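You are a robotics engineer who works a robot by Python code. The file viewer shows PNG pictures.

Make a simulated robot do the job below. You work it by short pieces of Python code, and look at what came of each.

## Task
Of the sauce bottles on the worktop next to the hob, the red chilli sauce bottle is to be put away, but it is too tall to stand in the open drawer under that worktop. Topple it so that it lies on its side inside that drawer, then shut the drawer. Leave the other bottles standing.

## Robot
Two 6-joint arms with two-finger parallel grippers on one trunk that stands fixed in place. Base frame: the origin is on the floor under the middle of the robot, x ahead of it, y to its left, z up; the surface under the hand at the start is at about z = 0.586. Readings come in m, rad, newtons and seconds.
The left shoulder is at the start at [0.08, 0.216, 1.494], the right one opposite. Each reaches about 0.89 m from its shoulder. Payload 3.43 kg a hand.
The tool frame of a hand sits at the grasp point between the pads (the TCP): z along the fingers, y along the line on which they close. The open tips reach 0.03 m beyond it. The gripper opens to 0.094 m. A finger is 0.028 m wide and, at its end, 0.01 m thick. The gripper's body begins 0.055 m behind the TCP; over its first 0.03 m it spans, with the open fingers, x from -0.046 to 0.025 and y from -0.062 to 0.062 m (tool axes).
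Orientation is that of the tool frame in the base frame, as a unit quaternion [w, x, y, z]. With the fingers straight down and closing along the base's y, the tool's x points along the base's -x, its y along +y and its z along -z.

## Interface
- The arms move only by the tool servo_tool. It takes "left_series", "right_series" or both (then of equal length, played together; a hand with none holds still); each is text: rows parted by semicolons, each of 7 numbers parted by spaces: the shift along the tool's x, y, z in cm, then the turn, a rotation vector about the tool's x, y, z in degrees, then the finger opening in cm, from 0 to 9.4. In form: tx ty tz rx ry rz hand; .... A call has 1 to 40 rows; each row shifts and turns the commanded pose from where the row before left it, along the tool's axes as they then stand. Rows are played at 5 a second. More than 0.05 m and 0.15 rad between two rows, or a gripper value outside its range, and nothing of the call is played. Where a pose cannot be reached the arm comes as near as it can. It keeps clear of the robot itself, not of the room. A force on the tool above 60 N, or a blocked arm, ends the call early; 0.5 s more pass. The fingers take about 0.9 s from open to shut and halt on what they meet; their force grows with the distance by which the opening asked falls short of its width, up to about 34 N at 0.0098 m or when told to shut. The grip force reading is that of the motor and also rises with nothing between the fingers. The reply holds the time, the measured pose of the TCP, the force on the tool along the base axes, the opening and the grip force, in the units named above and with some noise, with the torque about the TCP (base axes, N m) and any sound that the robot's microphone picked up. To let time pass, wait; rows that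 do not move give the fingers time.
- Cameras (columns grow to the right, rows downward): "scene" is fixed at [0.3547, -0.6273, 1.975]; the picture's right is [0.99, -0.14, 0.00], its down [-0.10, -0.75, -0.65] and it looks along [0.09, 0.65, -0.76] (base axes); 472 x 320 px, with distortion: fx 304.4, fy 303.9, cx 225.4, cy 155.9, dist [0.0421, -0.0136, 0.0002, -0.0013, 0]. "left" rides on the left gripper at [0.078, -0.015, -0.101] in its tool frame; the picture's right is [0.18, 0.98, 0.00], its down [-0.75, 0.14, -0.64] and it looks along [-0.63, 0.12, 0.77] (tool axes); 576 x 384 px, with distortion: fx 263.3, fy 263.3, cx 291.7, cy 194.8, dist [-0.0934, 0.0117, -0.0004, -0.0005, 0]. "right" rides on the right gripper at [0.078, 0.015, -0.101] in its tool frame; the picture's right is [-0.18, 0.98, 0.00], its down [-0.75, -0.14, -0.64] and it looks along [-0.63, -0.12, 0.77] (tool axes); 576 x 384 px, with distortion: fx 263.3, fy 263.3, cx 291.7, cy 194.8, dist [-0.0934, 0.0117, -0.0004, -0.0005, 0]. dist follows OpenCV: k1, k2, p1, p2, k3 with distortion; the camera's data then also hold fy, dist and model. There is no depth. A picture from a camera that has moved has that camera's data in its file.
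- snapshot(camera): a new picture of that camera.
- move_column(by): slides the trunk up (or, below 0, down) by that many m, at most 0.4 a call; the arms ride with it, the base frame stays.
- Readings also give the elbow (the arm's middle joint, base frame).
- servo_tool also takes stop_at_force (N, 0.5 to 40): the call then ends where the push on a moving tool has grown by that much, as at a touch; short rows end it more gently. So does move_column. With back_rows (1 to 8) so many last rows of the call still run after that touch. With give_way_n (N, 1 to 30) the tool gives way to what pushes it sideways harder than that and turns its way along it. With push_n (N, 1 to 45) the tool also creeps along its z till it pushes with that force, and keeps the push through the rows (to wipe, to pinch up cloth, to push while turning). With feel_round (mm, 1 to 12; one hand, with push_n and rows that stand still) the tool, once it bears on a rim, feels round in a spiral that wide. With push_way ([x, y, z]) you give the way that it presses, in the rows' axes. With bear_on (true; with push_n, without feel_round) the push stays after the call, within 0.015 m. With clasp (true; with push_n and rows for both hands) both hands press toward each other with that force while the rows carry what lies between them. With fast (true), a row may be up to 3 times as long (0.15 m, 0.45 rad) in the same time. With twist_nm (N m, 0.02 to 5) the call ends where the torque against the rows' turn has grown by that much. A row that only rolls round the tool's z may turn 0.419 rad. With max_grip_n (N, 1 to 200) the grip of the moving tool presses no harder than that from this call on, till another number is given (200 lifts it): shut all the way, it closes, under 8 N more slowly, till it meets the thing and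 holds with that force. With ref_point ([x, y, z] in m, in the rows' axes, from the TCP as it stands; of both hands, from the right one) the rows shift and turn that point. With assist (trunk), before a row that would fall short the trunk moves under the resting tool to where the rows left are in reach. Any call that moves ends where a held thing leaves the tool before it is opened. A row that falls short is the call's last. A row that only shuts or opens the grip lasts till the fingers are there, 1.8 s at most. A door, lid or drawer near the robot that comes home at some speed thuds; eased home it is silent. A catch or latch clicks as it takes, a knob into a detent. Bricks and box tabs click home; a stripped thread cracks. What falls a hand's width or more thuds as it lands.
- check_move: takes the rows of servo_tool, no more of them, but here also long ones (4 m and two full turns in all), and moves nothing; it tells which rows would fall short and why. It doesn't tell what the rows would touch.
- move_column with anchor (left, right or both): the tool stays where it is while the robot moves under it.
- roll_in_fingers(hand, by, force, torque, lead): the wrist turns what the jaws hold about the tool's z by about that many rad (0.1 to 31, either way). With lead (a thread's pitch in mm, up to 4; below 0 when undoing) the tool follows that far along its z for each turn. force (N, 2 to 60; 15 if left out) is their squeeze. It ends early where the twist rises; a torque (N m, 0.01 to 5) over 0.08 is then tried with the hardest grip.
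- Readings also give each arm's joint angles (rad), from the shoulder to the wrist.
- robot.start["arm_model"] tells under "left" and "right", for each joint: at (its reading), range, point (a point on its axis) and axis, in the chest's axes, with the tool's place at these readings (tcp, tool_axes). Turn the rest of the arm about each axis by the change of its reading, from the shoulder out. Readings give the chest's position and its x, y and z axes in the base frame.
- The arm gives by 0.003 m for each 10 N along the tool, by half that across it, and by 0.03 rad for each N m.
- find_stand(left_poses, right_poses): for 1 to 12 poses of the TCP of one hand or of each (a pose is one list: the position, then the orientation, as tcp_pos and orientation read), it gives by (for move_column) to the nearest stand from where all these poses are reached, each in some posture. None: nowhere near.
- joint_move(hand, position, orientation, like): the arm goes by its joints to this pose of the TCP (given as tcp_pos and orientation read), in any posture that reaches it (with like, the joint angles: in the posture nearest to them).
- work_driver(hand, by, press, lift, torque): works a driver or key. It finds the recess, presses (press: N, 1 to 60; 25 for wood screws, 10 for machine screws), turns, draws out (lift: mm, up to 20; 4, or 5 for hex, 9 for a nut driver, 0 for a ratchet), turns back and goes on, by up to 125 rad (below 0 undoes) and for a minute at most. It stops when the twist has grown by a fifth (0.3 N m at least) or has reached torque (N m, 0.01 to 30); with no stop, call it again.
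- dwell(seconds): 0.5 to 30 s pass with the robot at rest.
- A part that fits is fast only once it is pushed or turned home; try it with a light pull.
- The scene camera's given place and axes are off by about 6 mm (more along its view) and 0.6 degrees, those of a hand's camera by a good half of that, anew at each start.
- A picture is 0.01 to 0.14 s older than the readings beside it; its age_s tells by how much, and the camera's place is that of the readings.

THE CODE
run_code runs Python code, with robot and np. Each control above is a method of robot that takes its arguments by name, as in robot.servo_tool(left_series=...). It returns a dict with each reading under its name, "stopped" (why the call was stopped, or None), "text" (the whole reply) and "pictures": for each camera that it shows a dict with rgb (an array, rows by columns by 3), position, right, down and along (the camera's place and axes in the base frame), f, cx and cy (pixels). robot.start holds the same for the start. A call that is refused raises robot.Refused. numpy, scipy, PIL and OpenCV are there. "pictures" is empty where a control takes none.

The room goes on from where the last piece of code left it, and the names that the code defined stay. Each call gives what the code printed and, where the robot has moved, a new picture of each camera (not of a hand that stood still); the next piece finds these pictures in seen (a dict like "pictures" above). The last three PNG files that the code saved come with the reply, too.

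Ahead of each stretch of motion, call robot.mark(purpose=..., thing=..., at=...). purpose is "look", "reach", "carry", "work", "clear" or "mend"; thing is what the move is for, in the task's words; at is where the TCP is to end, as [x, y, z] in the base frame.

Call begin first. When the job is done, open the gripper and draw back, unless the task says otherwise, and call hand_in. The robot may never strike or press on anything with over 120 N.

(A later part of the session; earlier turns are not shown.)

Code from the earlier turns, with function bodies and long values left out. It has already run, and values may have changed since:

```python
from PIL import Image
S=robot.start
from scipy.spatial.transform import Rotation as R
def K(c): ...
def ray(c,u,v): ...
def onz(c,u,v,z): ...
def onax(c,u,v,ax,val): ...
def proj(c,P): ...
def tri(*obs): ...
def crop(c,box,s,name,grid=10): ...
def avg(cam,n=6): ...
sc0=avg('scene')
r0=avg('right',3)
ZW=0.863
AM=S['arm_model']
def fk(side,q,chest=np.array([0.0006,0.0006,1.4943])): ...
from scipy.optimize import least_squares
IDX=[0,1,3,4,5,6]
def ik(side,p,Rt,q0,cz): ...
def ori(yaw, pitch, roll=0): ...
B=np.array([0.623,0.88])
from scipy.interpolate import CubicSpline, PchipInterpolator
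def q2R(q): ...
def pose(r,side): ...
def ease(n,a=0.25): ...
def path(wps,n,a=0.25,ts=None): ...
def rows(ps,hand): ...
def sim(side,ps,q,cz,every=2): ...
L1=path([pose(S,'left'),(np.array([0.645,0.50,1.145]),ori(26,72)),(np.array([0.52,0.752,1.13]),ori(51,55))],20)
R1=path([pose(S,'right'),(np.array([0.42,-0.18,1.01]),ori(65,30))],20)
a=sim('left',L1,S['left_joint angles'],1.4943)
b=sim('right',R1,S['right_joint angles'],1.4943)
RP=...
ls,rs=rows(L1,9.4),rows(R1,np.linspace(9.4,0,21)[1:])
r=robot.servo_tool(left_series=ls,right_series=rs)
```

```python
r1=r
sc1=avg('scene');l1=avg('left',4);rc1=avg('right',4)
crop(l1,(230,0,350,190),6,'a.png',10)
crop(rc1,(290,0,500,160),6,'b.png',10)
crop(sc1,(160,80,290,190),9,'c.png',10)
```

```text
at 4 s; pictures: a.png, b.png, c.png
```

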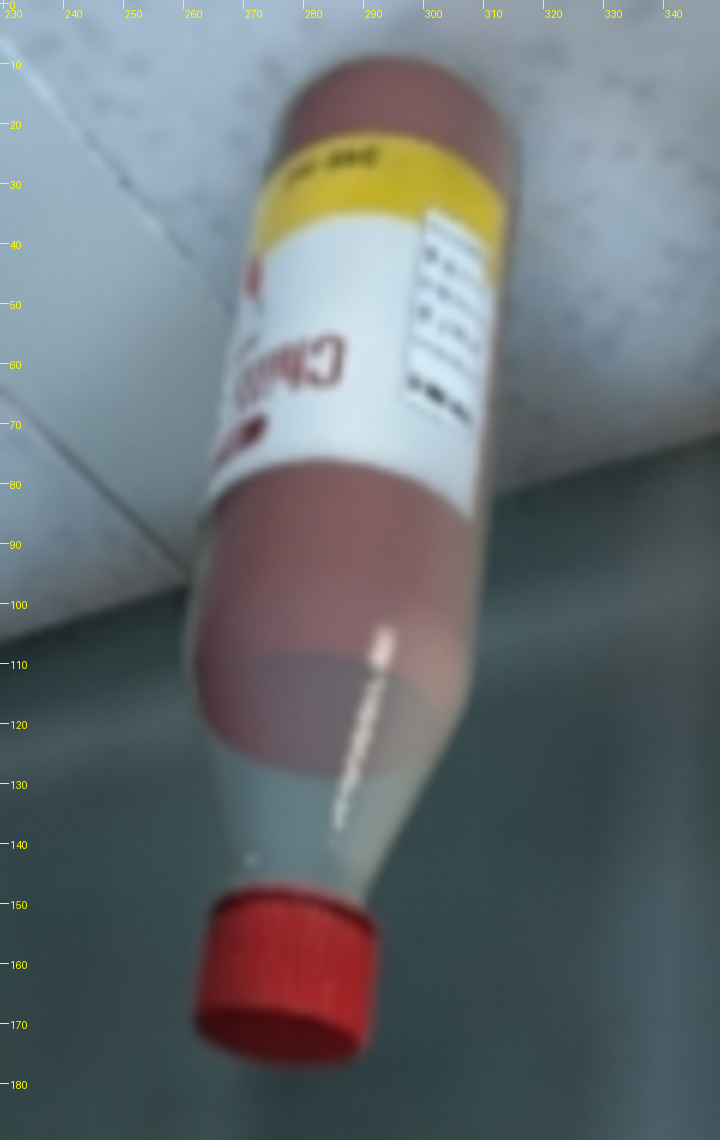

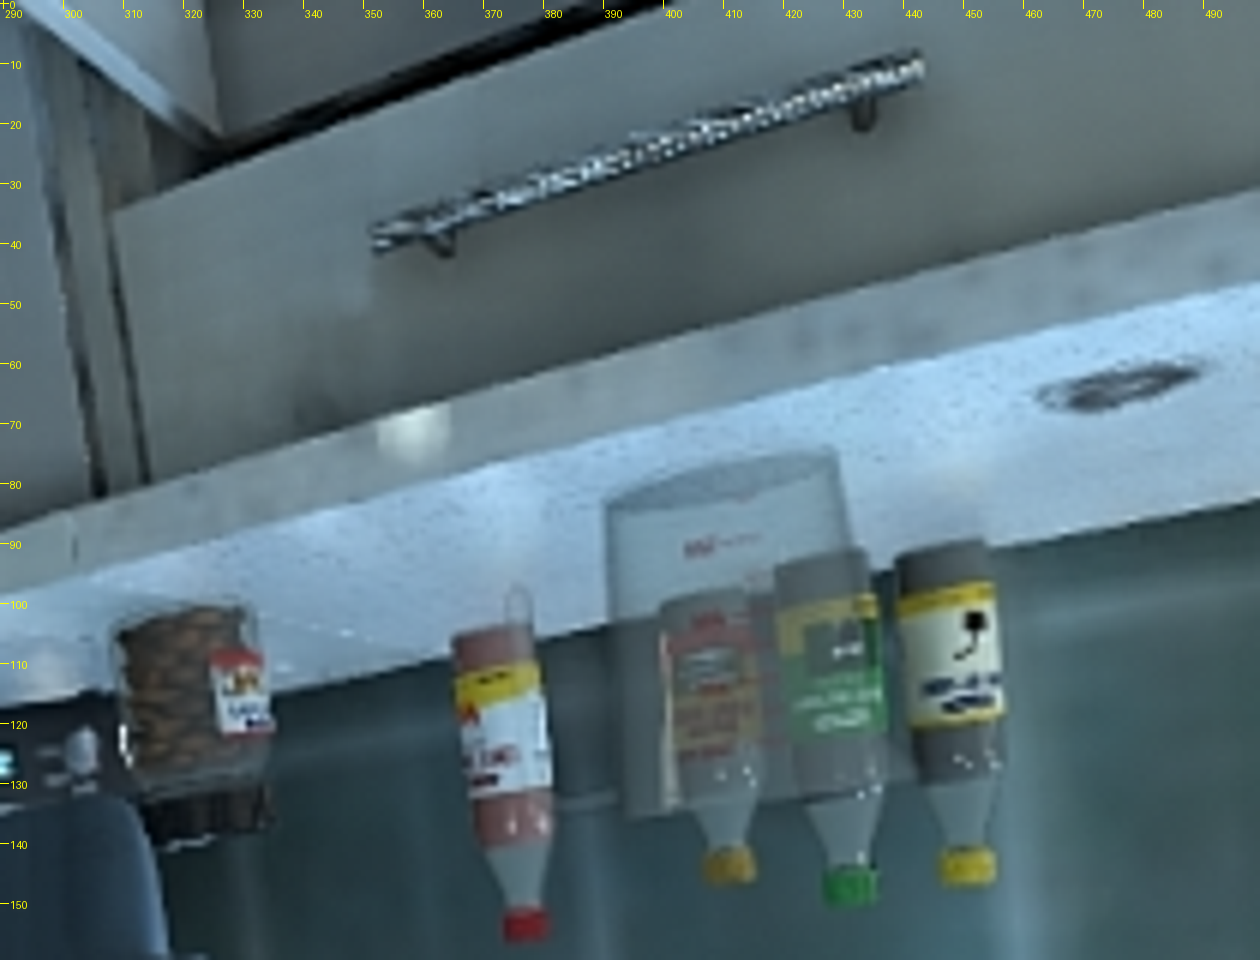

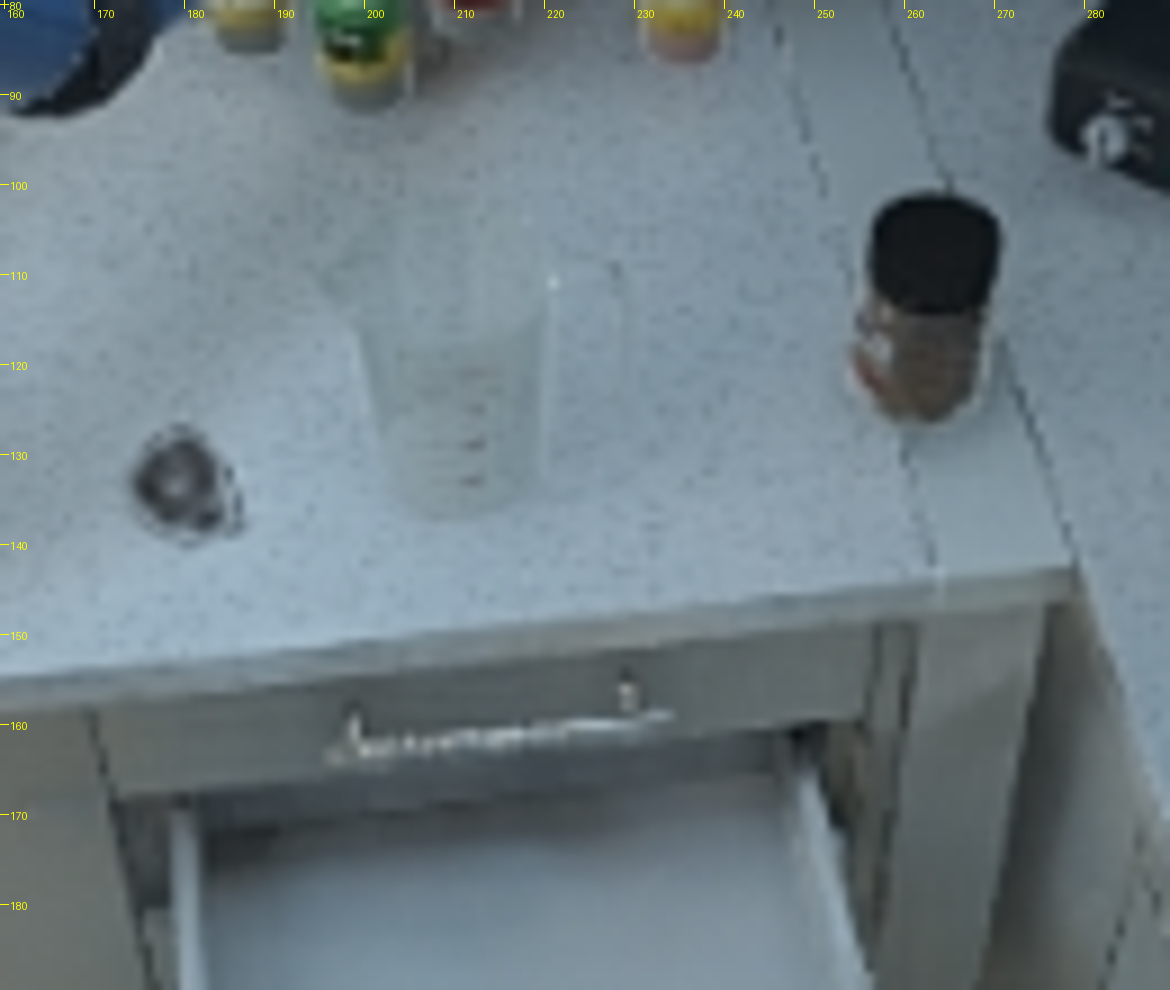

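```python
print('captop',tri((l1,276.3,172),(rc1,377,156),(sc0,236.2,51.2)),tri((l1,276.3,172),(rc1,377,156)),tri((l1,276.3,172),(sc0,236.2,51.2)))
print('base front',onz(l1,296,8,ZW))
print('jug handle top',tri((rc1,378,135),(sc1,228,109)),'spout',tri((rc1,442,129),(sc1,194.5,111)))
print('jug top',onax(rc1,392,135,1,0.5),onax(rc1,435,130,1,0.5),'jar top',tri((rc1,323,140),(sc1,263.5,105)))
print('upper front lower corner',tri((rc1,308,35),(sc1,255.5,159),(r0,460,88)))
print('upper handle',tri((rc1,351.5,39.5),(sc1,234,159),(r0,468.5,24)),tri((rc1,443.5,10),(sc1,196,163.5)))
# tangent lines
def linedist(c,u,v,B):
    o,d=ray(c,u,v);dh=d[:2]/np.linalg.norm(d[:2]);w=B-o[:2]
    s=w@dh;return round(dh[0]*w[1]-dh[1]*w[0],4), round(o[2]+d[2]*s/np.linalg.norm(d[:2]),4)
Bt=tri((l1,276.3,172),(rc1,377,156),(sc0,236.2,51.2))[0][:2]
for uv in [(272.5,32),(316,35),(263.5,82),(311.5,85),(260,108),(308,115),(262,165),(292,165),(268,146),(290,149)]:
    print(uv,linedist(l1,*uv,Bt))
```

```text
captop (array([0.619 , 0.875 , 1.0733]), [0.0066, 0.0023, 0.0058]) (array([0.6132, 0.8619, 1.0726]), [0.0008, 0.0008]) (array([0.6227, 0.8807, 1.0698]), [0.0059, 0.0059])
base front [0.59878851 0.83883881 0.863     ]
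jug handle top (array([0.5239, 0.5119, 0.9883]), [0.0006, 0.0006]) spout (array([0.357 , 0.5076, 0.9984]), [0.0021, 0.0021])
jug top [0.48325626 0.5        0.99445098] [0.37193372 0.5        0.99826892] jar top (array([0.7079, 0.5325, 0.9755]), [0.0006, 0.0006])
upper front lower corner (array([0.6632, 0.422 , 0.6855]), [0.0052, 0.0037, 0.0036])
upper handle (array([0.534 , 0.3808, 0.7522]), [0.0046, 0.0056, 0.0039]) (array([0.3325, 0.3818, 0.7519]), [0.0065, 0.0065])
(272.5, 32) (np.float64(0.0326), np.float64(0.868))
(316, 35) (np.float64(-0.0272), np.float64(0.8598))
(263.5, 82) (np.float64(0.0329), np.float64(0.9522))
(311.5, 85) (np.float64(-0.0275), np.float64(0.9452))
(260, 108) (np.float64(0.0318), np.float64(0.9899))
(308, 115) (np.float64(-0.0268), np.float64(0.9896))
(262, 165) (np.float64(0.0194), np.float64(1.0612))
(292, 165) (np.float64(-0.0142), np.float64(1.0562))
(268, 146) (np.float64(0.0158), np.float64(1.0368))
(290, 149) (np.float64(-0.0099), np.float64(1.0366))
at 4 s; pictures: none, as the robot has not moved
```

```python
from PIL import ImageDraw
def overlay(c,box,s,name,sph):
    im=Image.fromarray(c['rgb']).crop(box).resize(((box[2]-box[0])*s,(box[3]-box[1])*s),Image.BICUBIC);d=ImageDraw.Draw(im)
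    for p,rad in sph:
        v=p-c['position'];v/=np.linalg.norm(v);e1=np.cross(v,[0,0,1]);e1/=np.linalg.norm(e1);e2=np.cross(v,e1)
        th=np.linspace(0,2*np.pi,40);uv=proj(c,p+rad*(np.outer(np.cos(th),e1)+np.outer(np.sin(th),e2)))
        d.line([tuple((x-box[:2]+.5)*s) for x in uv],fill='yellow')
    im.save(name)
_,_,pts=fk('left',r1['left_joint angles'])
sph=[(pts[3],0.055),(pts[4],0.045),(pts[5],0.042),((pts[4]+pts[5])/2,0.042)]
overlay(rc1,(360,140,576,300),6,'a.png',sph)
overlay(sc1,(60,10,260,110),6,'b.png',sph)
```

```text
at 4 s; pictures: a.png, b.png
```

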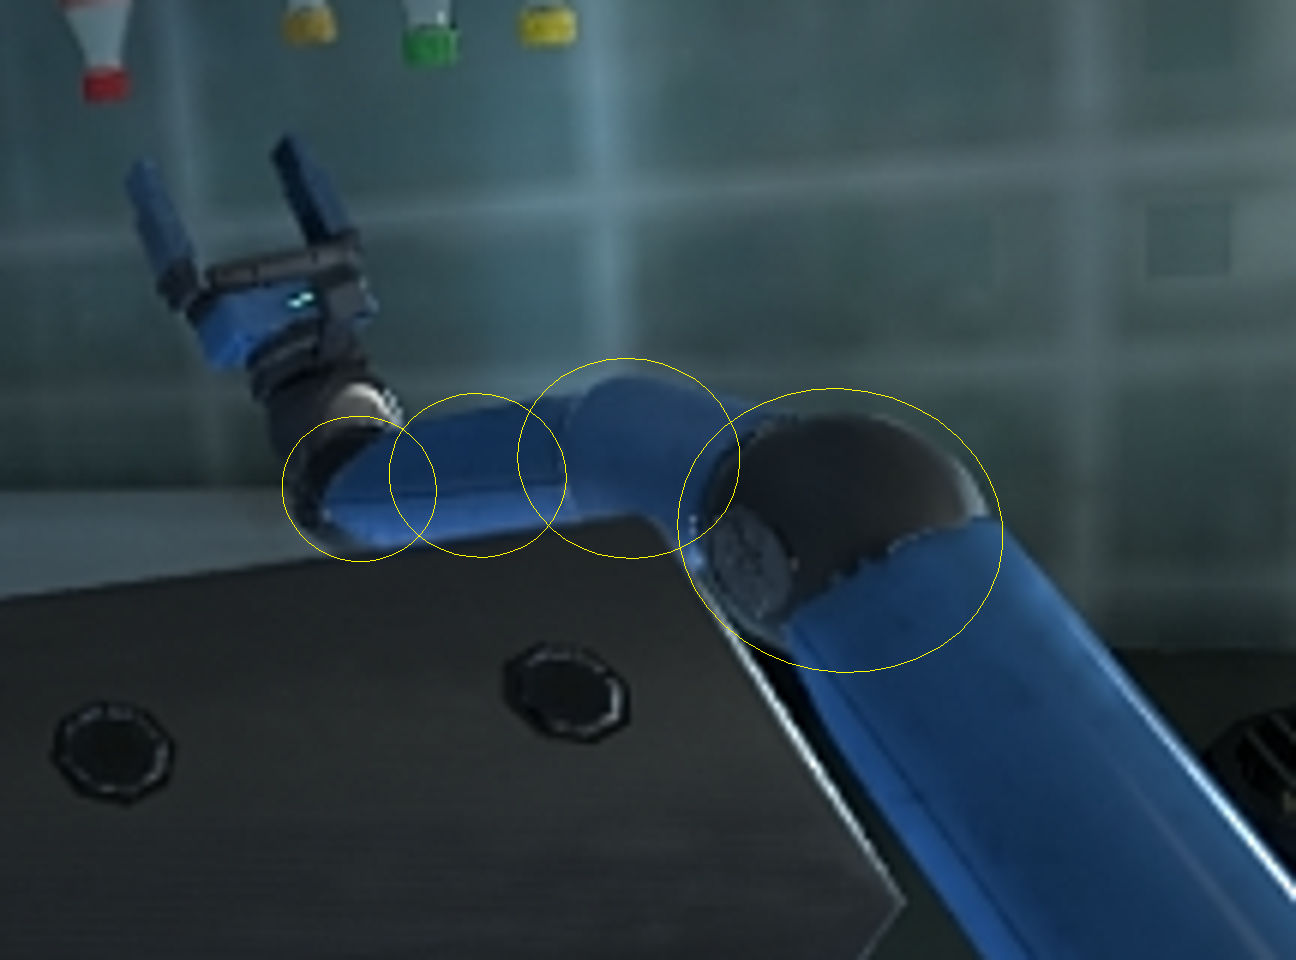

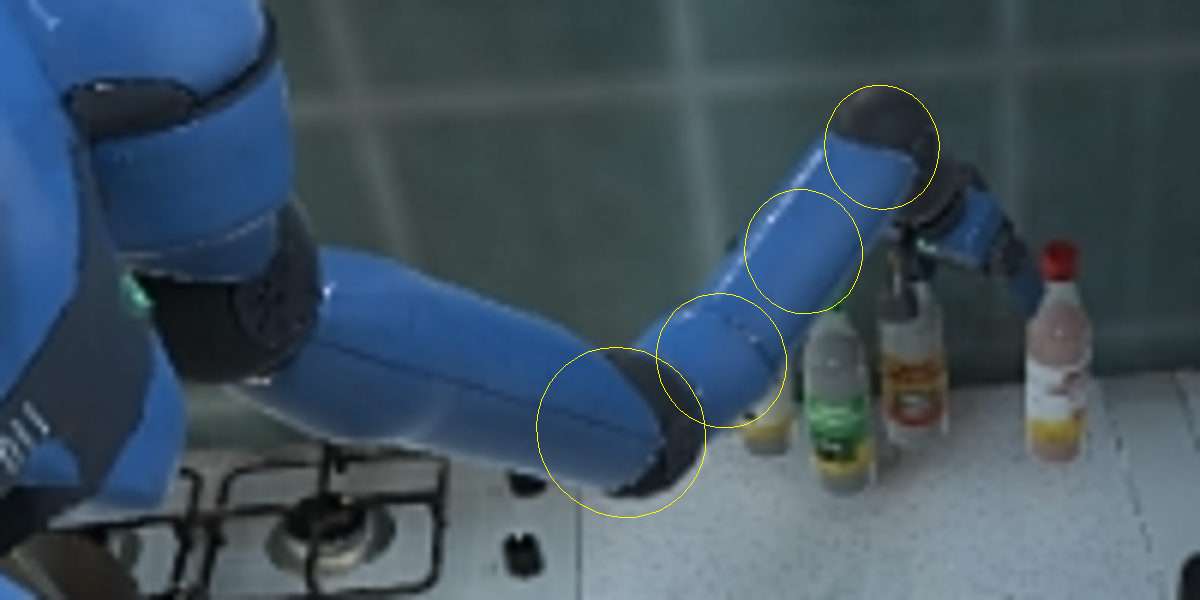

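```python
def dcyl(p,c,rad,z0,z1):
    a=np.linalg.norm(p[:2]-c)-rad;b=max(p[2]-z1,z0-p[2])
    return np.hypot(max(a,0),max(b,0))+min(max(a,b),0)
def dbox(p,lo,hi):
    q=np.maximum(np.array(lo)-p,p-np.array(hi));return np.linalg.norm(np.maximum(q,0))+min(q.max(),0)
OB=dict(jug=lambda p:min(dcyl(p,[0.425,0.505],0.06,0.86,1.0),dcyl(p,[0.368,0.508],0.02,0.96,1.002),dcyl(p,[0.505,0.512],0.025,0.88,0.995)),
 jar=lambda p:dcyl(p,[0.708,0.533],0.042,0.86,0.98),
 green=lambda p:dcyl(p,[0.406,0.85],0.033,0.86,1.07),gold=lambda p:dcyl(p,[0.485,0.92],0.033,0.86,1.06),
 top=lambda p:dbox(p,[-1,0.362,0.82],[1.4,1,0.863]),cab=lambda p:dbox(p,[-1,0.40,0],[1.4,1,0.83]),uph=lambda p:dbox(p,[0.33,0.36,0.745],[0.535,0.42,0.785]),
 top2=lambda p:dbox(p,[0.75,-1,0],[1.4,1,0.863]),upper=lambda p:dbox(p,[0.39,0.62,1.39],[1.4,1,2]),kettle=lambda p:dbox(p,[0.82,0.5,0.86],[1.2,0.95,1.15]),
 dfront=lambda p:dbox(p,[0.21,-0.055,0.56],[0.665,-0.02,0.69]),dl=lambda p:dbox(p,[0.235,-0.04,0.56],[0.255,0.42,0.66]),dr=lambda p:dbox(p,[0.615,-0.04,0.56],[0.64,0.42,0.66]))
def body(pts,p,Rt,bot=None):
    u=(pts[5]-pts[4])/np.linalg.norm(pts[5]-pts[4]);s=[('elbow',pts[3],0.05)]
    s+=[('upper',pts[1]+(pts[3]-pts[1])*t,0.055) for t in (0.4,0.6,0.8)]
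    s+=[('fore',pts[4]+u*t,0.04) for t in np.arange(-0.05,0.22,0.02)]
    s+=[('hand',p+Rt@np.array([-0.01,y,z]),0.04) for y in (-0.03,0.03) for z in (-0.08,-0.12)]
    s+=[('cam',p+Rt@np.array([0.078,0,-0.11]),0.04)]
    if bot is not None: s+=[('bottle',p+Rt@b,0.03) for b in bot]
    return s
def clear(side,ps,q,cz,bot=None,every=0):
    out=sim(side,ps,q,cz,every);best={}
    for i,((qq,e,pts),(p,Rt)) in enumerate(zip(out,ps)):
        for n,c,rad in body(pts,p,Rt,bot):
            for k,f in OB.items():
                d=f(c)-rad
                if d<best.get(k,(9,))[0]: best[k]=(round(float(d),3),n,i)
    Q=np.array([o[0] for o in out])
    print('maxerr',round(max(o[1] for o in out),4),'minq3',Q[:,3].min().round(2),'maxdq',(np.abs(np.diff(Q,axis=0)).max(0).round(2) if len(Q)>1 else 0),{k:v for k,v in best.items() if v[0]<0.08})
    return out
B=np.array([0.616,0.869]);YAW=np.degrees(np.arctan2(B[1]-0.2161,B[0]-0.0801));U=np.array([np.cos(np.radians(YAW)),np.sin(np.radians(YAW))]);print(YAW)
for cz in (1.27,1.25,1.23,1.21):
  for pitch in (20,25,30,35):
    print(cz,pitch,end=' ');clear('left',[(np.r_[B-0.01*U,0.968],ori(YAW,pitch))],r1['left_joint angles'],cz)
```

```text
50.62086720877793
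1.27 20 maxerr 0.0 minq3 0.35 maxdq 0 {'jug': (0.032, 'fore', 0), 'green': (0.051, 'hand', 0), 'gold': (0.037, 'hand', 0), 'top': (0.029, 'cam', 0), 'cab': (0.062, 'cam', 0)}
1.27 25 maxerr 0.0 minq3 0.28 maxdq 0 {'jug': (0.05, 'fore', 0), 'green': (0.052, 'hand', 0), 'gold': (0.036, 'hand', 0), 'top': (0.041, 'cam', 0), 'cab': (0.074, 'cam', 0)}
1.27 30 maxerr 0.0027 minq3 0.22 maxdq 0 {'jug': (0.067, 'fore', 0), 'green': (0.053, 'hand', 0), 'gold': (0.035, 'hand', 0), 'top': (0.052, 'cam', 0)}
1.27 35 maxerr 0.0076 minq3 0.22 maxdq 0 {'jug': (0.079, 'fore', 0), 'green': (0.056, 'hand', 0), 'gold': (0.034, 'hand', 0), 'top': (0.064, 'cam', 0)}
1.25 20 maxerr 0.0 minq3 0.52 maxdq 0 {'jug': (0.009, 'fore', 0), 'green': (0.051, 'hand', 0), 'gold': (0.037, 'hand', 0), 'top': (0.029, 'cam', 0), 'cab': (0.062, 'cam', 0)}
1.25 25 maxerr 0.0 minq3 0.49 maxdq 0 {'jug': (0.023, 'fore', 0), 'green': (0.052, 'hand', 0), 'gold': (0.036, 'hand', 0), 'top': (0.041, 'cam', 0), 'cab': (0.074, 'cam', 0)}
1.25 30 maxerr 0.0 minq3 0.4 maxdq 0 {'jug': (0.044, 'fore', 0), 'green': (0.053, 'hand', 0), 'gold': (0.035, 'hand', 0), 'top': (0.052, 'cam', 0)}
1.25 35 maxerr 0.0026 minq3 0.22 maxdq 0 {'jug': (0.074, 'fore', 0), 'green': (0.056, 'hand', 0), 'gold': (0.034, 'hand', 0), 'top': (0.064, 'cam', 0)}
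1.23 20 maxerr 0.0 minq3 0.62 maxdq 0 {'jug': (-0.008, 'fore', 0), 'green': (0.051, 'hand', 0), 'gold': (0.037, 'hand', 0), 'top': (0.029, 'cam', 0), 'cab': (0.062, 'cam', 0)}
1.23 25 maxerr 0.0 minq3 0.59 maxdq 0 {'jug': (0.004, 'fore', 0), 'green': (0.052, 'hand', 0), 'gold': (0.036, 'hand', 0), 'top': (0.041, 'cam', 0), 'cab': (0.074, 'cam', 0)}
1.23 30 maxerr 0.0 minq3 0.52 maxdq 0 {'jug': (0.021, 'fore', 0), 'green': (0.053, 'hand', 0), 'gold': (0.035, 'hand', 0), 'top': (0.052, 'cam', 0)}
1.23 35 maxerr 0.0 minq3 0.36 maxdq 0 {'jug': (0.05, 'fore', 0), 'green': (0.056, 'hand', 0), 'gold': (0.034, 'hand', 0), 'top': (0.064, 'cam', 0)}
1.21 20 maxerr 0.0 minq3 0.7 maxdq 0 {'jug': (-0.019, 'fore', 0), 'green': (0.051, 'hand', 0), 'gold': (0.037, 'hand', 0), 'top': (0.029, 'cam', 0), 'cab': (0.062, 'cam', 0)}
1.21 25 maxerr 0.0 minq3 0.66 maxdq 0 {'jug': (-0.011, 'fore', 0), 'green': (0.052, 'hand', 0), 'gold': (0.036, 'hand', 0), 'top': (0.041, 'cam', 0), 'cab': (0.074, 'cam', 0)}
1.21 30 maxerr 0.0 minq3 0.6 maxdq 0 {'jug': (0.004, 'fore', 0), 'green': (0.053, 'hand', 0), 'gold': (0.035, 'hand', 0), 'top': (0.052, 'cam', 0)}
1.21 35 maxerr 0.0 minq3 0.48 maxdq 0 {'jug': (0.027, 'fore', 0), 'green': (0.056, 'hand', 0), 'gold': (0.034, 'hand', 0), 'top': (0.064, 'cam', 0)}
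at 4 s; pictures: none, as the robot has not moved
```

```python
CZ=1.25;PG=30;GZ=0.972
G=np.r_[B-0.011*U,GZ];RG=ori(YAW,PG)
def hz(d,z): return np.r_[B+d*U,z]
print((pose(r1,'left')[0][:2]-B)@U)
A1=path([pose(r1,'left'),(hz(-0.10,1.075),ori(YAW,40)),(hz(-0.055,1.025),ori(YAW,33)),(G,RG)],14)
o=clear('left',A1,r1['left_joint angles'],CZ,every=2)
bot=[RG.T@(hz(0,z)-G) for z in np.arange(0.888,1.06,0.025)]
PL=np.array([0.435,0.125,0.586+0.029+0.011])
RL=ori(90,90+PG)
C1=path([(G,RG),(hz(-0.015,1.06),RG),(np.array([0.612,0.76,1.16]),ori(47,PG)),(np.array([0.61,0.52,1.18]),ori(45,42)),(np.array([0.55,0.26,1.06]),ori(60,70)),(np.array([0.46,0.14,0.84]),ori(83,108)),(PL+[0,0,0.05],RL)],36)
o2=clear('left',C1,o[-1][0],CZ,bot,every=2)
```

```text
-0.15220227665133088
0 [0.52  0.751 1.131] [ 0.88  1.03  0.    1.35 -0.   -1.77  0.  ] 0.0 elb [0.29  0.471 1.095] wr [0.446 0.66  1.3  ]
2 [0.525 0.759 1.121] [ 0.88  1.    0.    1.36 -0.   -1.69  0.  ] 0.0 elb [0.286 0.467 1.085] wr [0.446 0.661 1.283]
4 [0.539 0.775 1.098] [ 0.88  0.94  0.    1.34 -0.   -1.5   0.  ] 0.0 elb [0.28  0.459 1.066] wr [0.448 0.664 1.244]
6 [0.554 0.794 1.072] [ 0.88  0.9   0.    1.28 -0.   -1.29 -0.  ] 0.0 elb [0.274 0.453 1.053] wr [0.454 0.671 1.202]
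8 [0.571 0.814 1.043] [ 0.88  0.89  0.    1.14  0.   -1.07 -0.  ] 0.0 elb [0.274 0.452 1.051] wr [0.464 0.684 1.16 ]
10 [0.588 0.834 1.013] [ 0.88  0.93  0.    0.95 -0.   -0.86 -0.  ] 0.0 elb [0.278 0.457 1.062] wr [0.477 0.7   1.122]
12 [0.603 0.853 0.985] [ 0.88  1.01  0.    0.67 -0.   -0.65 -0.  ] 0.0 elb [0.288 0.469 1.09 ] wr [0.49  0.716 1.089]
14 [0.609 0.86  0.972] [ 0.88  1.1   0.    0.46 -0.   -0.5  -0.  ] 0.0 elb [0.295 0.478 1.117] wr [0.496 0.723 1.075]
maxerr 0.0 minq3 0.46 maxdq [0.   0.05 0.   0.15 0.   0.11 0.  ] {'jug': (0.011, 'fore', 10), 'green': (0.049, 'hand', 11), 'gold': (0.035, 'hand', 14), 'top': (0.056, 'cam', 14), 'upper': (0.055, 'fore', 0)}
0 [0.609 0.86  0.972] [ 0.88  1.1   0.    0.46 -0.   -0.5  -0.  ] 0.0 elb [0.295 0.478 1.117] wr [0.496 0.723 1.075]
2 [0.608 0.862 0.987] [ 0.89  1.09  0.    0.52  0.   -0.56 -0.  ] 0.0 elb [0.294 0.478 1.114] wr [0.496 0.724 1.089]
4 [0.607 0.863 1.028] [ 0.89  1.08  0.    0.66  0.   -0.7  -0.  ] 0.0 elb [0.293 0.478 1.113] wr [0.495 0.725 1.13 ]
6 [0.607 0.846 1.085] [ 0.87  1.06  0.    0.88 -0.   -0.9   0.  ] 0.0 elb [0.295 0.473 1.106] wr [0.493 0.71  1.187]
8 [0.61  0.792 1.141] [ 0.82  1.    0.    1.19 -0.01 -1.14  0.01] 0.0 elb [0.301 0.455 1.087] wr [0.491 0.66  1.242]
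10 [0.614 0.717 1.177] [ 0.74  0.95  0.    1.46 -0.05 -1.38  0.04] 0.0 elb [0.315 0.43  1.071] wr [0.491 0.591 1.283]
12 [0.615 0.636 1.19 ] [ 0.63  0.92  0.    1.66 -0.12 -1.61  0.08] 0.0 elb [0.331 0.399 1.059] wr [0.495 0.518 1.306]
14 [0.612 0.554 1.186] [ 0.5   0.88  0.    1.8  -0.22 -1.82  0.13] 0.0 elb [0.347 0.36  1.048] wr [0.5   0.443 1.316]
16 [0.605 0.472 1.169] [ 0.34  0.84  0.    1.9  -0.35 -2.    0.19] 0.0 elb [0.358 0.316 1.037] wr [0.506 0.369 1.316]
18 [0.592 0.395 1.144] [ 0.18  0.74  0.    1.94 -0.49 -2.01  0.31] 0.0373 elb [0.348 0.266 1.008] wr [0.518 0.297 1.277]
20 [0.574 0.323 1.108] [ 0.04  0.63  0.    1.96 -0.54 -2.01  0.5 ] 0.0738 elb [0.322 0.227 0.978] wr [0.52  0.236 1.229]
22 [0.551 0.261 1.061] [-0.04  0.49  0.    1.98 -0.45 -2.01  0.77] 0.1053 elb [0.284 0.207 0.948] wr [0.51  0.197 1.174]
24 [0.522 0.21  1.004] [-0.08  0.35  0.    2.   -0.2  -2.01  1.11] 0.118 elb [0.239 0.204 0.922] wr [0.49  0.185 1.119]
26 [0.492 0.172 0.937] [-0.07  0.23  0.    2.    0.1  -2.01  1.44] 0.096 elb [0.198 0.207 0.906] wr [0.471 0.187 1.071]
28 [0.466 0.146 0.864] [-0.05  0.15  0.    1.97  0.32 -2.01  1.63] 0.0457 elb [0.169 0.211 0.897] wr [0.46  0.196 1.029]
30 [0.45  0.132 0.791] [-0.01  0.09  0.    1.88  0.43 -1.96  1.68] 0.0 elb [0.149 0.215 0.892] wr [0.456 0.211 0.98 ]
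32 [0.441 0.127 0.73 ] [ 0.01  0.02  0.    1.74  0.48 -1.76  1.62] 0.0 elb [0.126 0.217 0.889] wr [0.445 0.22  0.913]
34 [0.436 0.126 0.69 ] [ 0.03  0.    0.    1.62  0.51 -1.64  1.57] 0.0 elb [0.118 0.217 0.888] wr [0.437 0.226 0.869]
36 [0.435 0.125 0.676] [ 0.03  0.    0.    1.58  0.52 -1.59  1.55] 0.0 elb [0.117 0.217 0.888] wr [0.435 0.227 0.854]
maxerr 0.118 minq3 0.46 maxdq [0.08 0.07 0.   0.16 0.15 0.13 0.18] {'jug': (0.039, 'fore', 1), 'green': (0.051, 'hand', 3), 'gold': (0.033, 'hand', 3), 'top': (-0.005, 'bottle', 0), 'cab': (0.028, 'bottle', 0), 'upper': (0.076, 'fore', 10), 'dfront': (0.031, 'bottle', 35)}
at 4 s; pictures: none, as the robot has not moved
```

```python
A1=path([pose(r1,'left'),(hz(-0.078,1.088),ori(YAW,42)),(hz(-0.034,1.032),ori(YAW,34)),(G,RG)],14)
o=clear('left',A1,r1['left_joint angles'],CZ,every=0)
robot.mark(purpose='reach',thing='red chilli sauce bottle',at=[float(x) for x in G])
r=robot.move_column(by=-0.244,anchor='left');print(r['text'])
```

```text
maxerr 0.0 minq3 0.46 maxdq [0.   0.03 0.   0.11 0.   0.11 0.  ] {'jug': (0.029, 'fore', 11), 'green': (0.051, 'hand', 11), 'gold': (0.035, 'hand', 14), 'top': (0.056, 'cam', 14), 'upper': (0.055, 'fore', 0)}
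t: 8.7
left_tcp_pos: [0.5211, 0.7508, 1.1324]
left_orientation: [0.27, -0.41, 0.861, 0.129]
left_ft_force: [0.8, -0.6, 0.2]
left_wrist_torque: [0.0, -0.01, 0.02]
left_grip_width: 0.0941
left_gripper_force: 0.1
left_joint angles: [0.881, 1.033, 0.0, 1.346, -0.005, -1.77, 0.005]
left_elbow: [0.2946, 0.4671, 1.0996]
right_tcp_pos: [0.4204, -0.1807, 0.7659]
right_orientation: [0.42, -0.466, 0.731, 0.269]
right_ft_force: [-0.1, 0.5, 0.0]
right_wrist_torque: [-0.02, -0.02, -0.01]
right_grip_width: 0.0003
right_gripper_force: 26.4
right_joint angles: [0.443, -0.173, 0.0, 1.805, 1.047, -1.609, -1.518]
right_elbow: [0.0562, -0.2023, 0.8859]
trunk travel left (down, up): [-0.582, 0.258]
chest position: [0.0004, 0.0027, 1.2512]
chest axes: [[1.0, 0.0, -0.0002], [0.0, 1.0, -0.0001], [0.0002, 0.0001, 1.0]]
at 9 s; pictures: scene, right
```

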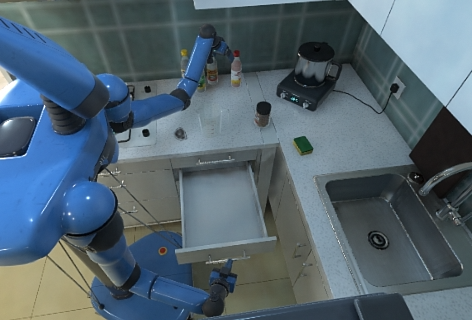

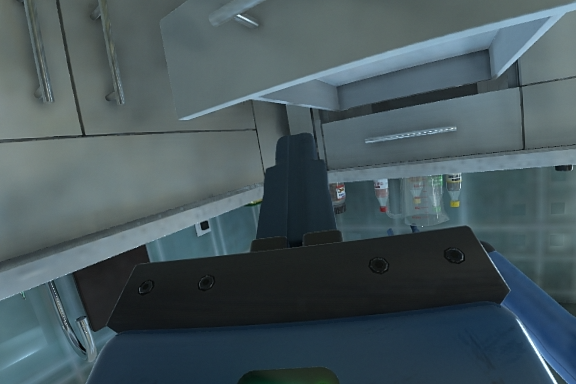

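```python
r2=r;rc2=avg('right',3)
A1=path([pose(r2,'left'),(hz(-0.082,1.094),ori(YAW,43)),(hz(-0.04,1.048),ori(YAW,35.5))],8)
o=clear('left',A1,r2['left_joint angles'],CZ)
r=robot.servo_tool(left_series=rows(A1,9.4));print(r['text']);r3=r
l3=avg('left',3)
crop(l3,(160,0,420,300),4,'a.png',10)
```

```text
maxerr 0.0 minq3 0.91 maxdq [0.   0.01 0.   0.08 0.   0.12 0.  ] {'jug': (0.035, 'fore', 8), 'green': (0.062, 'hand', 8), 'gold': (0.055, 'hand', 8), 'upper': (0.054, 'fore', 0)}
rows 8 max step 0.0218 0.0588
t: 10.6
left_tcp_pos: [0.591, 0.8394, 1.047]
left_orientation: [0.415, -0.38, 0.803, 0.197]
left_ft_force: [0.5, -0.5, -0.1]
left_wrist_torque: [0.01, 0.0, -0.01]
left_grip_width: 0.0941
left_gripper_force: 0.0
left_joint angles: [0.887, 1.016, 0.0, 0.911, 0.003, -0.97, -0.003]
left_elbow: [0.286, 0.4693, 1.0937]
right_tcp_pos: [0.4204, -0.1806, 0.7655]
right_orientation: [0.42, -0.466, 0.731, 0.269]
right_ft_force: [-0.1, 0.8, -0.1]
right_wrist_torque: [0.0, 0.0, -0.02]
right_grip_width: 0.0003
right_gripper_force: 26.4
right_joint angles: [0.443, -0.173, 0.0, 1.805, 1.047, -1.607, -1.52]
right_elbow: [0.0562, -0.2023, 0.8859]
left joints allow a turn about the tool's z of: [2.967, -2.967]
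trunk travel left (down, up): [-0.582, 0.258]
chest position: [0.0005, 0.0029, 1.2512]
chest axes: [[1.0, 0.0, -0.0002], [0.0, 1.0, -0.0002], [0.0002, 0.0002, 1.0]]
at 11 s; pictures: scene, left, a.png
```

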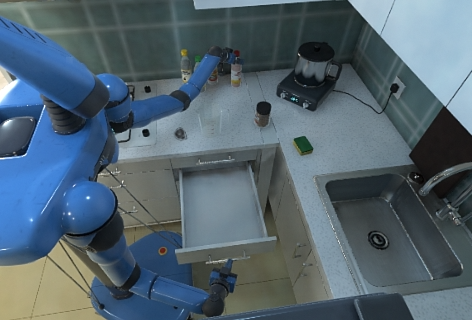

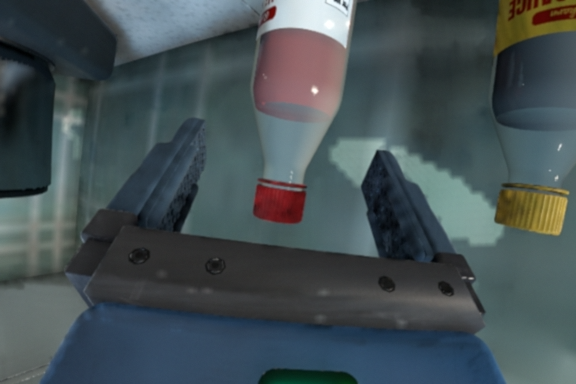

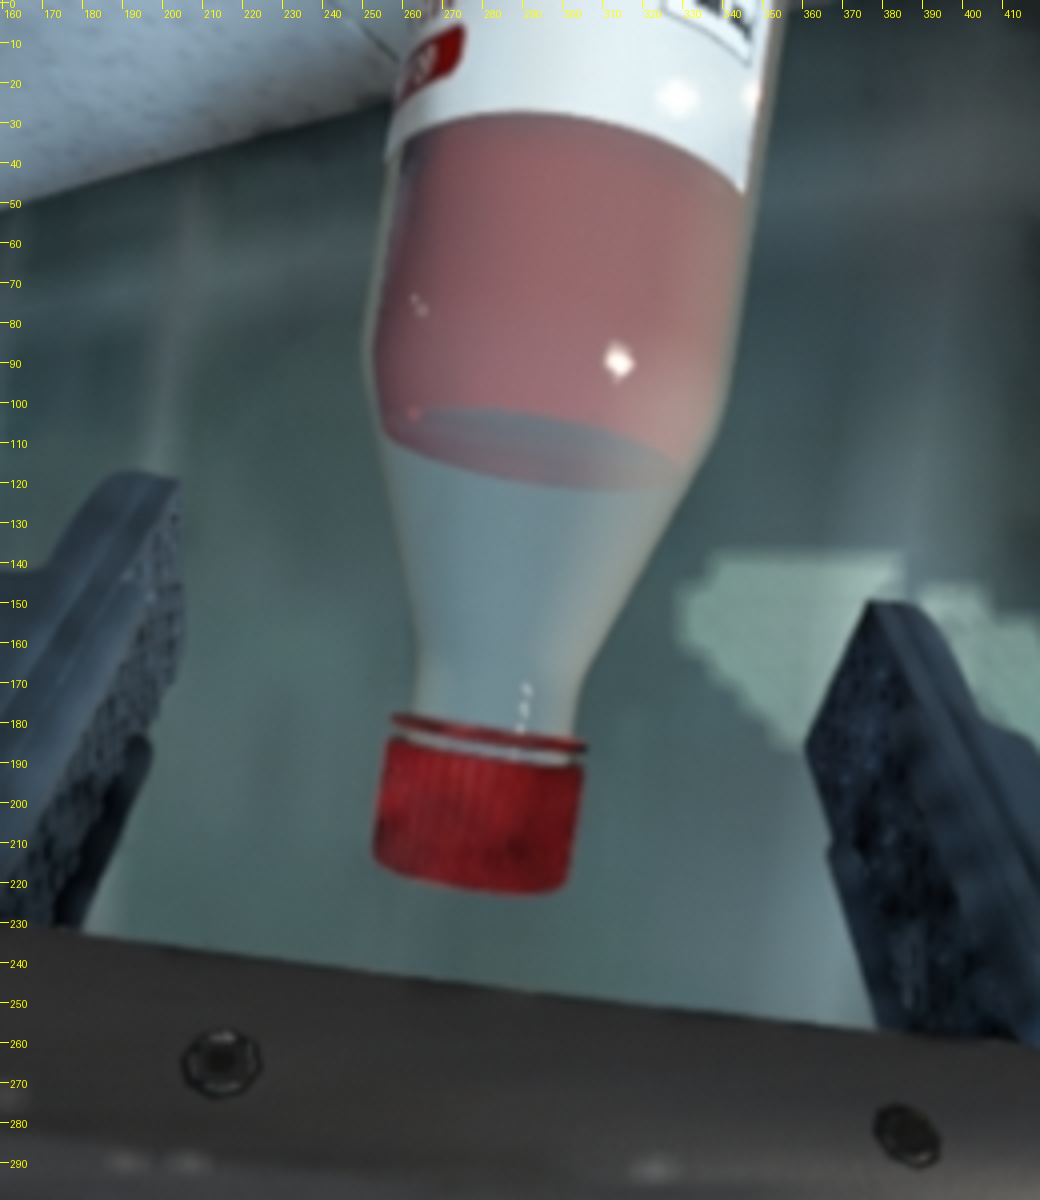

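```python
print(tri((l1,276.3,172),(l3,276.8,217)))
obs=[(l1,272.5,32,1),(l1,316,35,-1),(l1,263.5,82,1),(l1,311.5,85,-1),(l1,260.5,104,1),(l1,308.7,110,-1),(l3,256,38,1),(l3,349,48,-1),(l3,250,84,1),(l3,342.5,93,-1),(l3,355.5,4,-1)]
def ld(c,u,v,B):
    o,d=ray(c,u,v);dh=d[:2]/np.linalg.norm(d[:2]);w=B-o[:2];return dh[0]*w[1]-dh[1]*w[0]
s=least_squares(lambda x:[ld(c,u,v,x[:2])-sg*x[2] for c,u,v,sg in obs],[0.616,0.869,0.03]);print(s.x,s.fun.round(4))
for uv in [(250,86),(341.5,99),(256,38),(253,213)]: print(linedist(l3,*uv,s.x[:2]))
# finger tips for the camera's lateral offset
p,Rt=pose(r3,'left')
print(proj(l3,[p+Rt@np.array([x,y,0.03]) for x in (0.008,-0.008) for y in (-0.047,0.047)]))
```

```text
(array([0.6172, 0.8678, 1.0694]), [0.0003, 0.0003])
[0.62222325 0.87469234 0.03009549] [-0.0001 -0.0001  0.0002 -0.0004 -0.0007  0.0001  0.0006  0.0002 -0.0001  0.0001  0.0001]
(np.float64(0.0298), np.float64(0.9898))
(np.float64(-0.03), np.float64(0.9885))
(np.float64(0.0307), np.float64(0.9589))
(np.float64(0.0162), np.float64(1.0702))
[[210.06048791 127.97854233]
 [374.58424582 155.72672432]
 [210.16674024 153.07697049]
 [364.92721861 177.535251  ]]
at 11 s; pictures: none, as the robot has not moved
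```

```python
B=np.array([0.620,0.872]);GZ=0.970
G=hz(-0.011,GZ)
A2=path([pose(r3,'left'),(hz(-0.022,1.01),ori(YAW,32.5)),(G,RG)],7)
o=clear('left',A2,r3['left_joint angles'],CZ,every=7)
s2=rows(A2,9.4);print(robot.check_move(left_series=s2)['text'])
bot=[RG.T@(hz(0,z)-G) for z in np.arange(0.893,1.06,0.025)]
def carry(p0,n=38):
    return path([p0,(hz(-0.016,1.06),RG),(np.array([0.622,0.76,1.15]),ori(47,PG)),(np.array([0.625,0.53,1.165]),ori(45,36)),(np.array([0.575,0.29,1.06]),ori(52,52)),(np.array([0.50,0.165,0.89]),ori(72,85)),(np.array([0.45,0.13,0.76]),ori(86,112)),(PL+[0,0,0.035],RL)],n,a=0.2)
C1=carry((G,RG))
o2=clear('left',C1,o[-1][0],CZ,bot,every=2);_=rows(C1,0)
```

```text
0 [0.591 0.839 1.047] [ 0.88  1.02  0.    0.91 -0.   -0.97  0.  ] 0.0 elb [0.288 0.469 1.091] wr [0.485 0.71  1.165]
7 [0.613 0.863 0.97 ] [ 0.88  1.21  0.    0.22 -0.   -0.38  0.  ] 0.0004 elb [0.304 0.488 1.156] wr [0.5   0.726 1.073]
maxerr 0.0004 minq3 0.22 maxdq [0.   0.06 0.   0.16 0.   0.11 0.  ] {'jug': (0.035, 'fore', 0), 'green': (0.054, 'hand', 4), 'gold': (0.035, 'hand', 6), 'top': (0.054, 'cam', 7)}
rows 7 max step 0.0147 0.0168
every row is in reach
0 [0.613 0.863 0.97 ] [ 0.88  1.21  0.    0.22 -0.   -0.38  0.  ] 0.0004 elb [0.304 0.488 1.156] wr [0.5   0.726 1.073]
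2 [0.612 0.865 0.986] [ 0.88  1.14  0.    0.41 -0.   -0.5   0.  ] 0.0 elb [0.299 0.483 1.132] wr [0.5   0.727 1.089]
4 [0.61  0.866 1.031] [ 0.89  1.11  0.    0.61 -0.   -0.67  0.  ] 0.0 elb [0.296 0.48  1.122] wr [0.498 0.728 1.133]
6 [0.611 0.844 1.088] [ 0.87  1.07  0.    0.87 -0.01 -0.89  0.01] 0.0 elb [0.297 0.472 1.109] wr [0.497 0.708 1.19 ]
8 [0.619 0.786 1.137] [ 0.81  1.    0.    1.18 -0.03 -1.13  0.02] 0.0 elb [0.305 0.451 1.087] wr [0.5   0.654 1.239]
10 [0.626 0.713 1.166] [ 0.72  0.94  0.    1.43 -0.07 -1.34  0.06] 0.0 elb [0.317 0.423 1.067] wr [0.503 0.586 1.27 ]
12 [0.629 0.638 1.175] [ 0.61  0.89  0.    1.63 -0.15 -1.52  0.1 ] 0.0 elb [0.329 0.391 1.05 ] wr [0.506 0.515 1.285]
14 [0.627 0.562 1.17 ] [ 0.49  0.83  0.    1.78 -0.24 -1.67  0.15] 0.0 elb [0.338 0.353 1.032] wr [0.508 0.443 1.287]
16 [0.621 0.487 1.156] [ 0.35  0.76  0.    1.91 -0.35 -1.79  0.2 ] 0.0 elb [0.341 0.311 1.014] wr [0.507 0.372 1.281]
18 [0.61  0.415 1.133] [ 0.2   0.7   0.    2.   -0.47 -1.9   0.26] 0.0 elb [0.336 0.269 0.997] wr [0.503 0.303 1.268]
20 [0.594 0.348 1.101] [ 0.06  0.63  0.    2.04 -0.58 -2.    0.35] 0.0 elb [0.324 0.23  0.98 ] wr [0.499 0.24  1.248]
22 [0.574 0.288 1.058] [-0.07  0.52  0.    2.04 -0.63 -2.01  0.54] 0.0238 elb [0.293 0.202 0.955] wr [0.497 0.188 1.201]
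24 [0.55  0.236 1.004] [-0.14  0.41  0.    2.   -0.55 -2.01  0.8 ] 0.0501 elb [0.257 0.19  0.933] wr [0.494 0.156 1.146]
26 [0.525 0.195 0.944] [-0.17  0.31  0.    1.95 -0.36 -2.01  1.1 ] 0.0651 elb [0.225 0.191 0.917] wr [0.489 0.145 1.092]
28 [0.498 0.163 0.887] [-0.16  0.23  0.    1.91 -0.09 -2.01  1.37] 0.0575 elb [0.199 0.197 0.906] wr [0.482 0.152 1.049]
30 [0.474 0.143 0.834] [-0.11  0.17  0.    1.9   0.17 -2.01  1.57] 0.0275 elb [0.177 0.205 0.899] wr [0.472 0.173 1.017]
32 [0.455 0.132 0.779] [-0.04  0.1   0.    1.84  0.36 -1.93  1.65] 0.0 elb [0.151 0.213 0.893] wr [0.461 0.2   0.972]
34 [0.443 0.127 0.721] [ 0.    0.03  0.    1.71  0.46 -1.74  1.61] 0.0 elb [0.127 0.216 0.889] wr [0.446 0.217 0.905]
36 [0.437 0.126 0.677] [ 0.02  0.01  0.    1.58  0.51 -1.6   1.55] 0.0 elb [0.12  0.217 0.888] wr [0.438 0.225 0.856]
38 [0.435 0.125 0.661] [ 0.03  0.01  0.    1.53  0.52 -1.55  1.52] 0.0 elb [0.119 0.217 0.888] wr [0.435 0.227 0.839]
maxerr 0.0651 minq3 0.22 maxdq [0.07 0.06 0.   0.16 0.14 0.12 0.15] {'jug': (0.037, 'fore', 12), 'green': (0.053, 'hand', 3), 'gold': (0.032, 'hand', 3), 'top': (0.0, 'bottle', 0), 'cab': (0.033, 'bottle', 0), 'dfront': (0.038, 'bottle', 37)}
rows 38 max step 0.0401 0.1274
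at 11 s; pictures: scene
```

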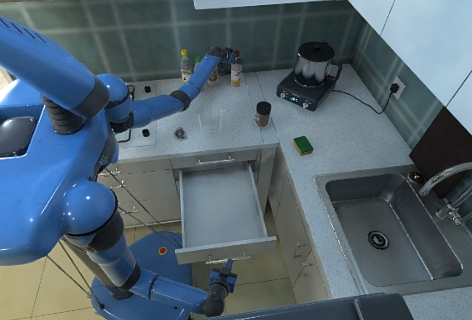

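```python
PG=26.5;RG=ori(YAW,PG);GZ=0.970;G=hz(-0.011,GZ);RL=ori(90,90+PG)
A2=path([pose(r3,'left'),(hz(-0.02,1.01),ori(YAW,31.5)),(G,RG)],7)
o=clear('left',A2,r3['left_joint angles'],CZ,every=7)
bot=[RG.T@(hz(0,z)-G) for z in np.arange(0.893,1.06,0.025)]
PL=np.array([0.435,0.13,0.586+0.030+0.011])
def carry(p0,n=39):
    return path([p0,(hz(-0.016,1.06),RG),(np.array([0.622,0.76,1.15]),ori(47,PG)),(np.array([0.63,0.53,1.16]),ori(44,31)),(np.array([0.59,0.29,1.06]),ori(47,42)),(np.array([0.53,0.18,0.90]),ori(62,66)),(np.array([0.465,0.14,0.765]),ori(82,101)),(PL+[0,0,0.03],RL)],n,a=0.2)
C1=carry((G,RG))
o2=clear('left',C1,o[-1][0],CZ,bot,every=2);_=rows(C1,0)
```

```text
0 [0.591 0.839 1.047] [ 0.88  1.02  0.    0.91 -0.   -0.97  0.  ] 0.0 elb [0.288 0.469 1.091] wr [0.485 0.71  1.165]
7 [0.613 0.863 0.97 ] [ 0.88  1.11  0.    0.38 -0.   -0.39  0.  ] 0.0 elb [0.297 0.479 1.122] wr [0.497 0.722 1.061]
maxerr 0.0 minq3 0.38 maxdq [0.   0.02 0.   0.09 0.   0.11 0.  ] {'jug': (0.035, 'fore', 0), 'green': (0.054, 'hand', 4), 'gold': (0.036, 'hand', 7), 'top': (0.046, 'cam', 7), 'cab': (0.079, 'cam', 7)}
0 [0.613 0.863 0.97 ] [ 0.88  1.11  0.    0.38 -0.   -0.39  0.  ] 0.0 elb [0.297 0.479 1.122] wr [0.497 0.722 1.061]
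2 [0.612 0.865 0.986] [ 0.88  1.09  0.    0.49 -0.   -0.46  0.  ] 0.0 elb [0.294 0.477 1.114] wr [0.496 0.723 1.077]
4 [0.61  0.866 1.03 ] [ 0.89  1.07  0.    0.66 -0.   -0.62  0.  ] 0.0 elb [0.292 0.476 1.108] wr [0.494 0.723 1.121]
6 [0.611 0.845 1.087] [ 0.87  1.03  0.    0.91 -0.01 -0.84  0.01] 0.0 elb [0.294 0.468 1.097] wr [0.493 0.704 1.179]
8 [0.619 0.787 1.137] [ 0.81  0.97  0.    1.21 -0.03 -1.07  0.03] 0.0 elb [0.301 0.447 1.076] wr [0.496 0.651 1.228]
10 [0.626 0.713 1.165] [ 0.72  0.91  0.    1.46 -0.08 -1.27  0.06] 0.0 elb [0.312 0.419 1.056] wr [0.499 0.582 1.258]
12 [0.631 0.637 1.172] [ 0.61  0.84  0.    1.66 -0.15 -1.43  0.1 ] 0.0 elb [0.323 0.385 1.037] wr [0.503 0.51  1.269]
14 [0.631 0.561 1.165] [ 0.48  0.77  0.    1.81 -0.25 -1.57  0.15] 0.0 elb [0.328 0.346 1.017] wr [0.504 0.437 1.268]
16 [0.627 0.484 1.151] [ 0.34  0.7   0.    1.94 -0.36 -1.67  0.2 ] 0.0 elb [0.328 0.303 0.998] wr [0.502 0.364 1.26 ]
18 [0.618 0.41  1.13 ] [ 0.18  0.63  0.    2.03 -0.48 -1.76  0.26] 0.0 elb [0.321 0.261 0.98 ] wr [0.496 0.293 1.246]
20 [0.605 0.342 1.099] [ 0.03  0.56  0.    2.08 -0.6  -1.83  0.35] 0.0 elb [0.304 0.222 0.963] wr [0.49  0.227 1.224]
22 [0.587 0.282 1.052] [-0.11  0.49  0.    2.07 -0.68 -1.91  0.49] 0.0 elb [0.281 0.194 0.947] wr [0.486 0.171 1.192]
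24 [0.566 0.233 0.992] [-0.21  0.41  0.    2.02 -0.67 -1.99  0.7 ] 0.0 elb [0.256 0.179 0.934] wr [0.486 0.13  1.15 ]
26 [0.542 0.195 0.929] [-0.25  0.34  0.    1.94 -0.56 -2.01  0.96] 0.0134 elb [0.23  0.177 0.92 ] wr [0.487 0.11  1.097]
28 [0.519 0.169 0.878] [-0.25  0.28  0.    1.87 -0.37 -2.01  1.2 ] 0.0233 elb [0.211 0.183 0.912] wr [0.488 0.112 1.055]
30 [0.498 0.154 0.839] [-0.21  0.23  0.    1.85 -0.14 -2.01  1.4 ] 0.0217 elb [0.196 0.192 0.906] wr [0.485 0.131 1.026]
32 [0.477 0.144 0.797] [-0.14  0.18  0.    1.83  0.08 -2.01  1.54] 0.0013 elb [0.179 0.202 0.9  ] wr [0.48  0.159 1.001]
34 [0.458 0.138 0.744] [-0.07  0.09  0.    1.76  0.26 -1.84  1.61] 0.0 elb [0.149 0.211 0.892] wr [0.464 0.189 0.942]
36 [0.444 0.133 0.691] [-0.02  0.03  0.    1.64  0.39 -1.66  1.58] 0.0 elb [0.127 0.215 0.889] wr [0.447 0.21  0.881]
38 [0.436 0.13  0.661] [ 0.01  0.01  0.    1.55  0.45 -1.56  1.55] 0.0 elb [0.12  0.217 0.888] wr [0.436 0.22  0.845]
39 [0.435 0.13  0.657] [ 0.01  0.    0.    1.53  0.46 -1.55  1.54] 0.0 elb [0.119 0.217 0.888] wr [0.435 0.221 0.84 ]
maxerr 0.0244 minq3 0.38 maxdq [0.08 0.04 0.   0.15 0.12 0.12 0.13] {'jug': (0.028, 'fore', 11), 'jar': (0.075, 'bottle', 16), 'green': (0.052, 'hand', 3), 'gold': (0.033, 'hand', 3), 'top': (0.0, 'bottle', 0), 'cab': (0.033, 'bottle', 0), 'dfront': (0.043, 'bottle', 38)}
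rows 39 max step 0.0406 0.1171
at 11 s; pictures: none, as the robot has not moved
```

```python
robot.mark(purpose='reach',thing='red chilli sauce bottle',at=[float(x) for x in G])
r=robot.servo_tool(left_series=rows(A2,9.4)+'; 0 0 0 0 0 0 4.5');print(r['text']);r4=r
```

```text
rows 7 max step 0.0148 0.0312
t: 13.6
left_tcp_pos: [0.6129, 0.8632, 0.9702]
left_orientation: [0.476, -0.363, 0.769, 0.224]
left_ft_force: [-0.1, -0.5, -0.3]
left_wrist_torque: [-0.02, 0.02, 0.02]
left_grip_width: 0.0604
left_gripper_force: 33.6
left_joint angles: [0.881, 1.096, 0.0, 0.415, -0.002, -0.403, 0.003]
left_elbow: [0.2945, 0.4773, 1.1187]
right_tcp_pos: [0.4204, -0.1805, 0.7655]
right_orientation: [0.42, -0.466, 0.731, 0.269]
right_ft_force: [0.9, 0.0, -0.7]
right_wrist_torque: [0.0, -0.03, -0.03]
right_grip_width: 0.0003
right_gripper_force: 26.1
right_joint angles: [0.443, -0.173, 0.0, 1.805, 1.047, -1.607, -1.52]
right_elbow: [0.0562, -0.2023, 0.8859]
left joints allow a turn about the tool's z of: [2.967, -2.967]
trunk travel left (down, up): [-0.582, 0.258]
chest position: [0.0004, 0.003, 1.2512]
chest axes: [[1.0, 0.0, -0.0002], [0.0, 1.0, -0.0003], [0.0002, 0.0003, 1.0]]
at 14 s; pictures: scene, left
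```

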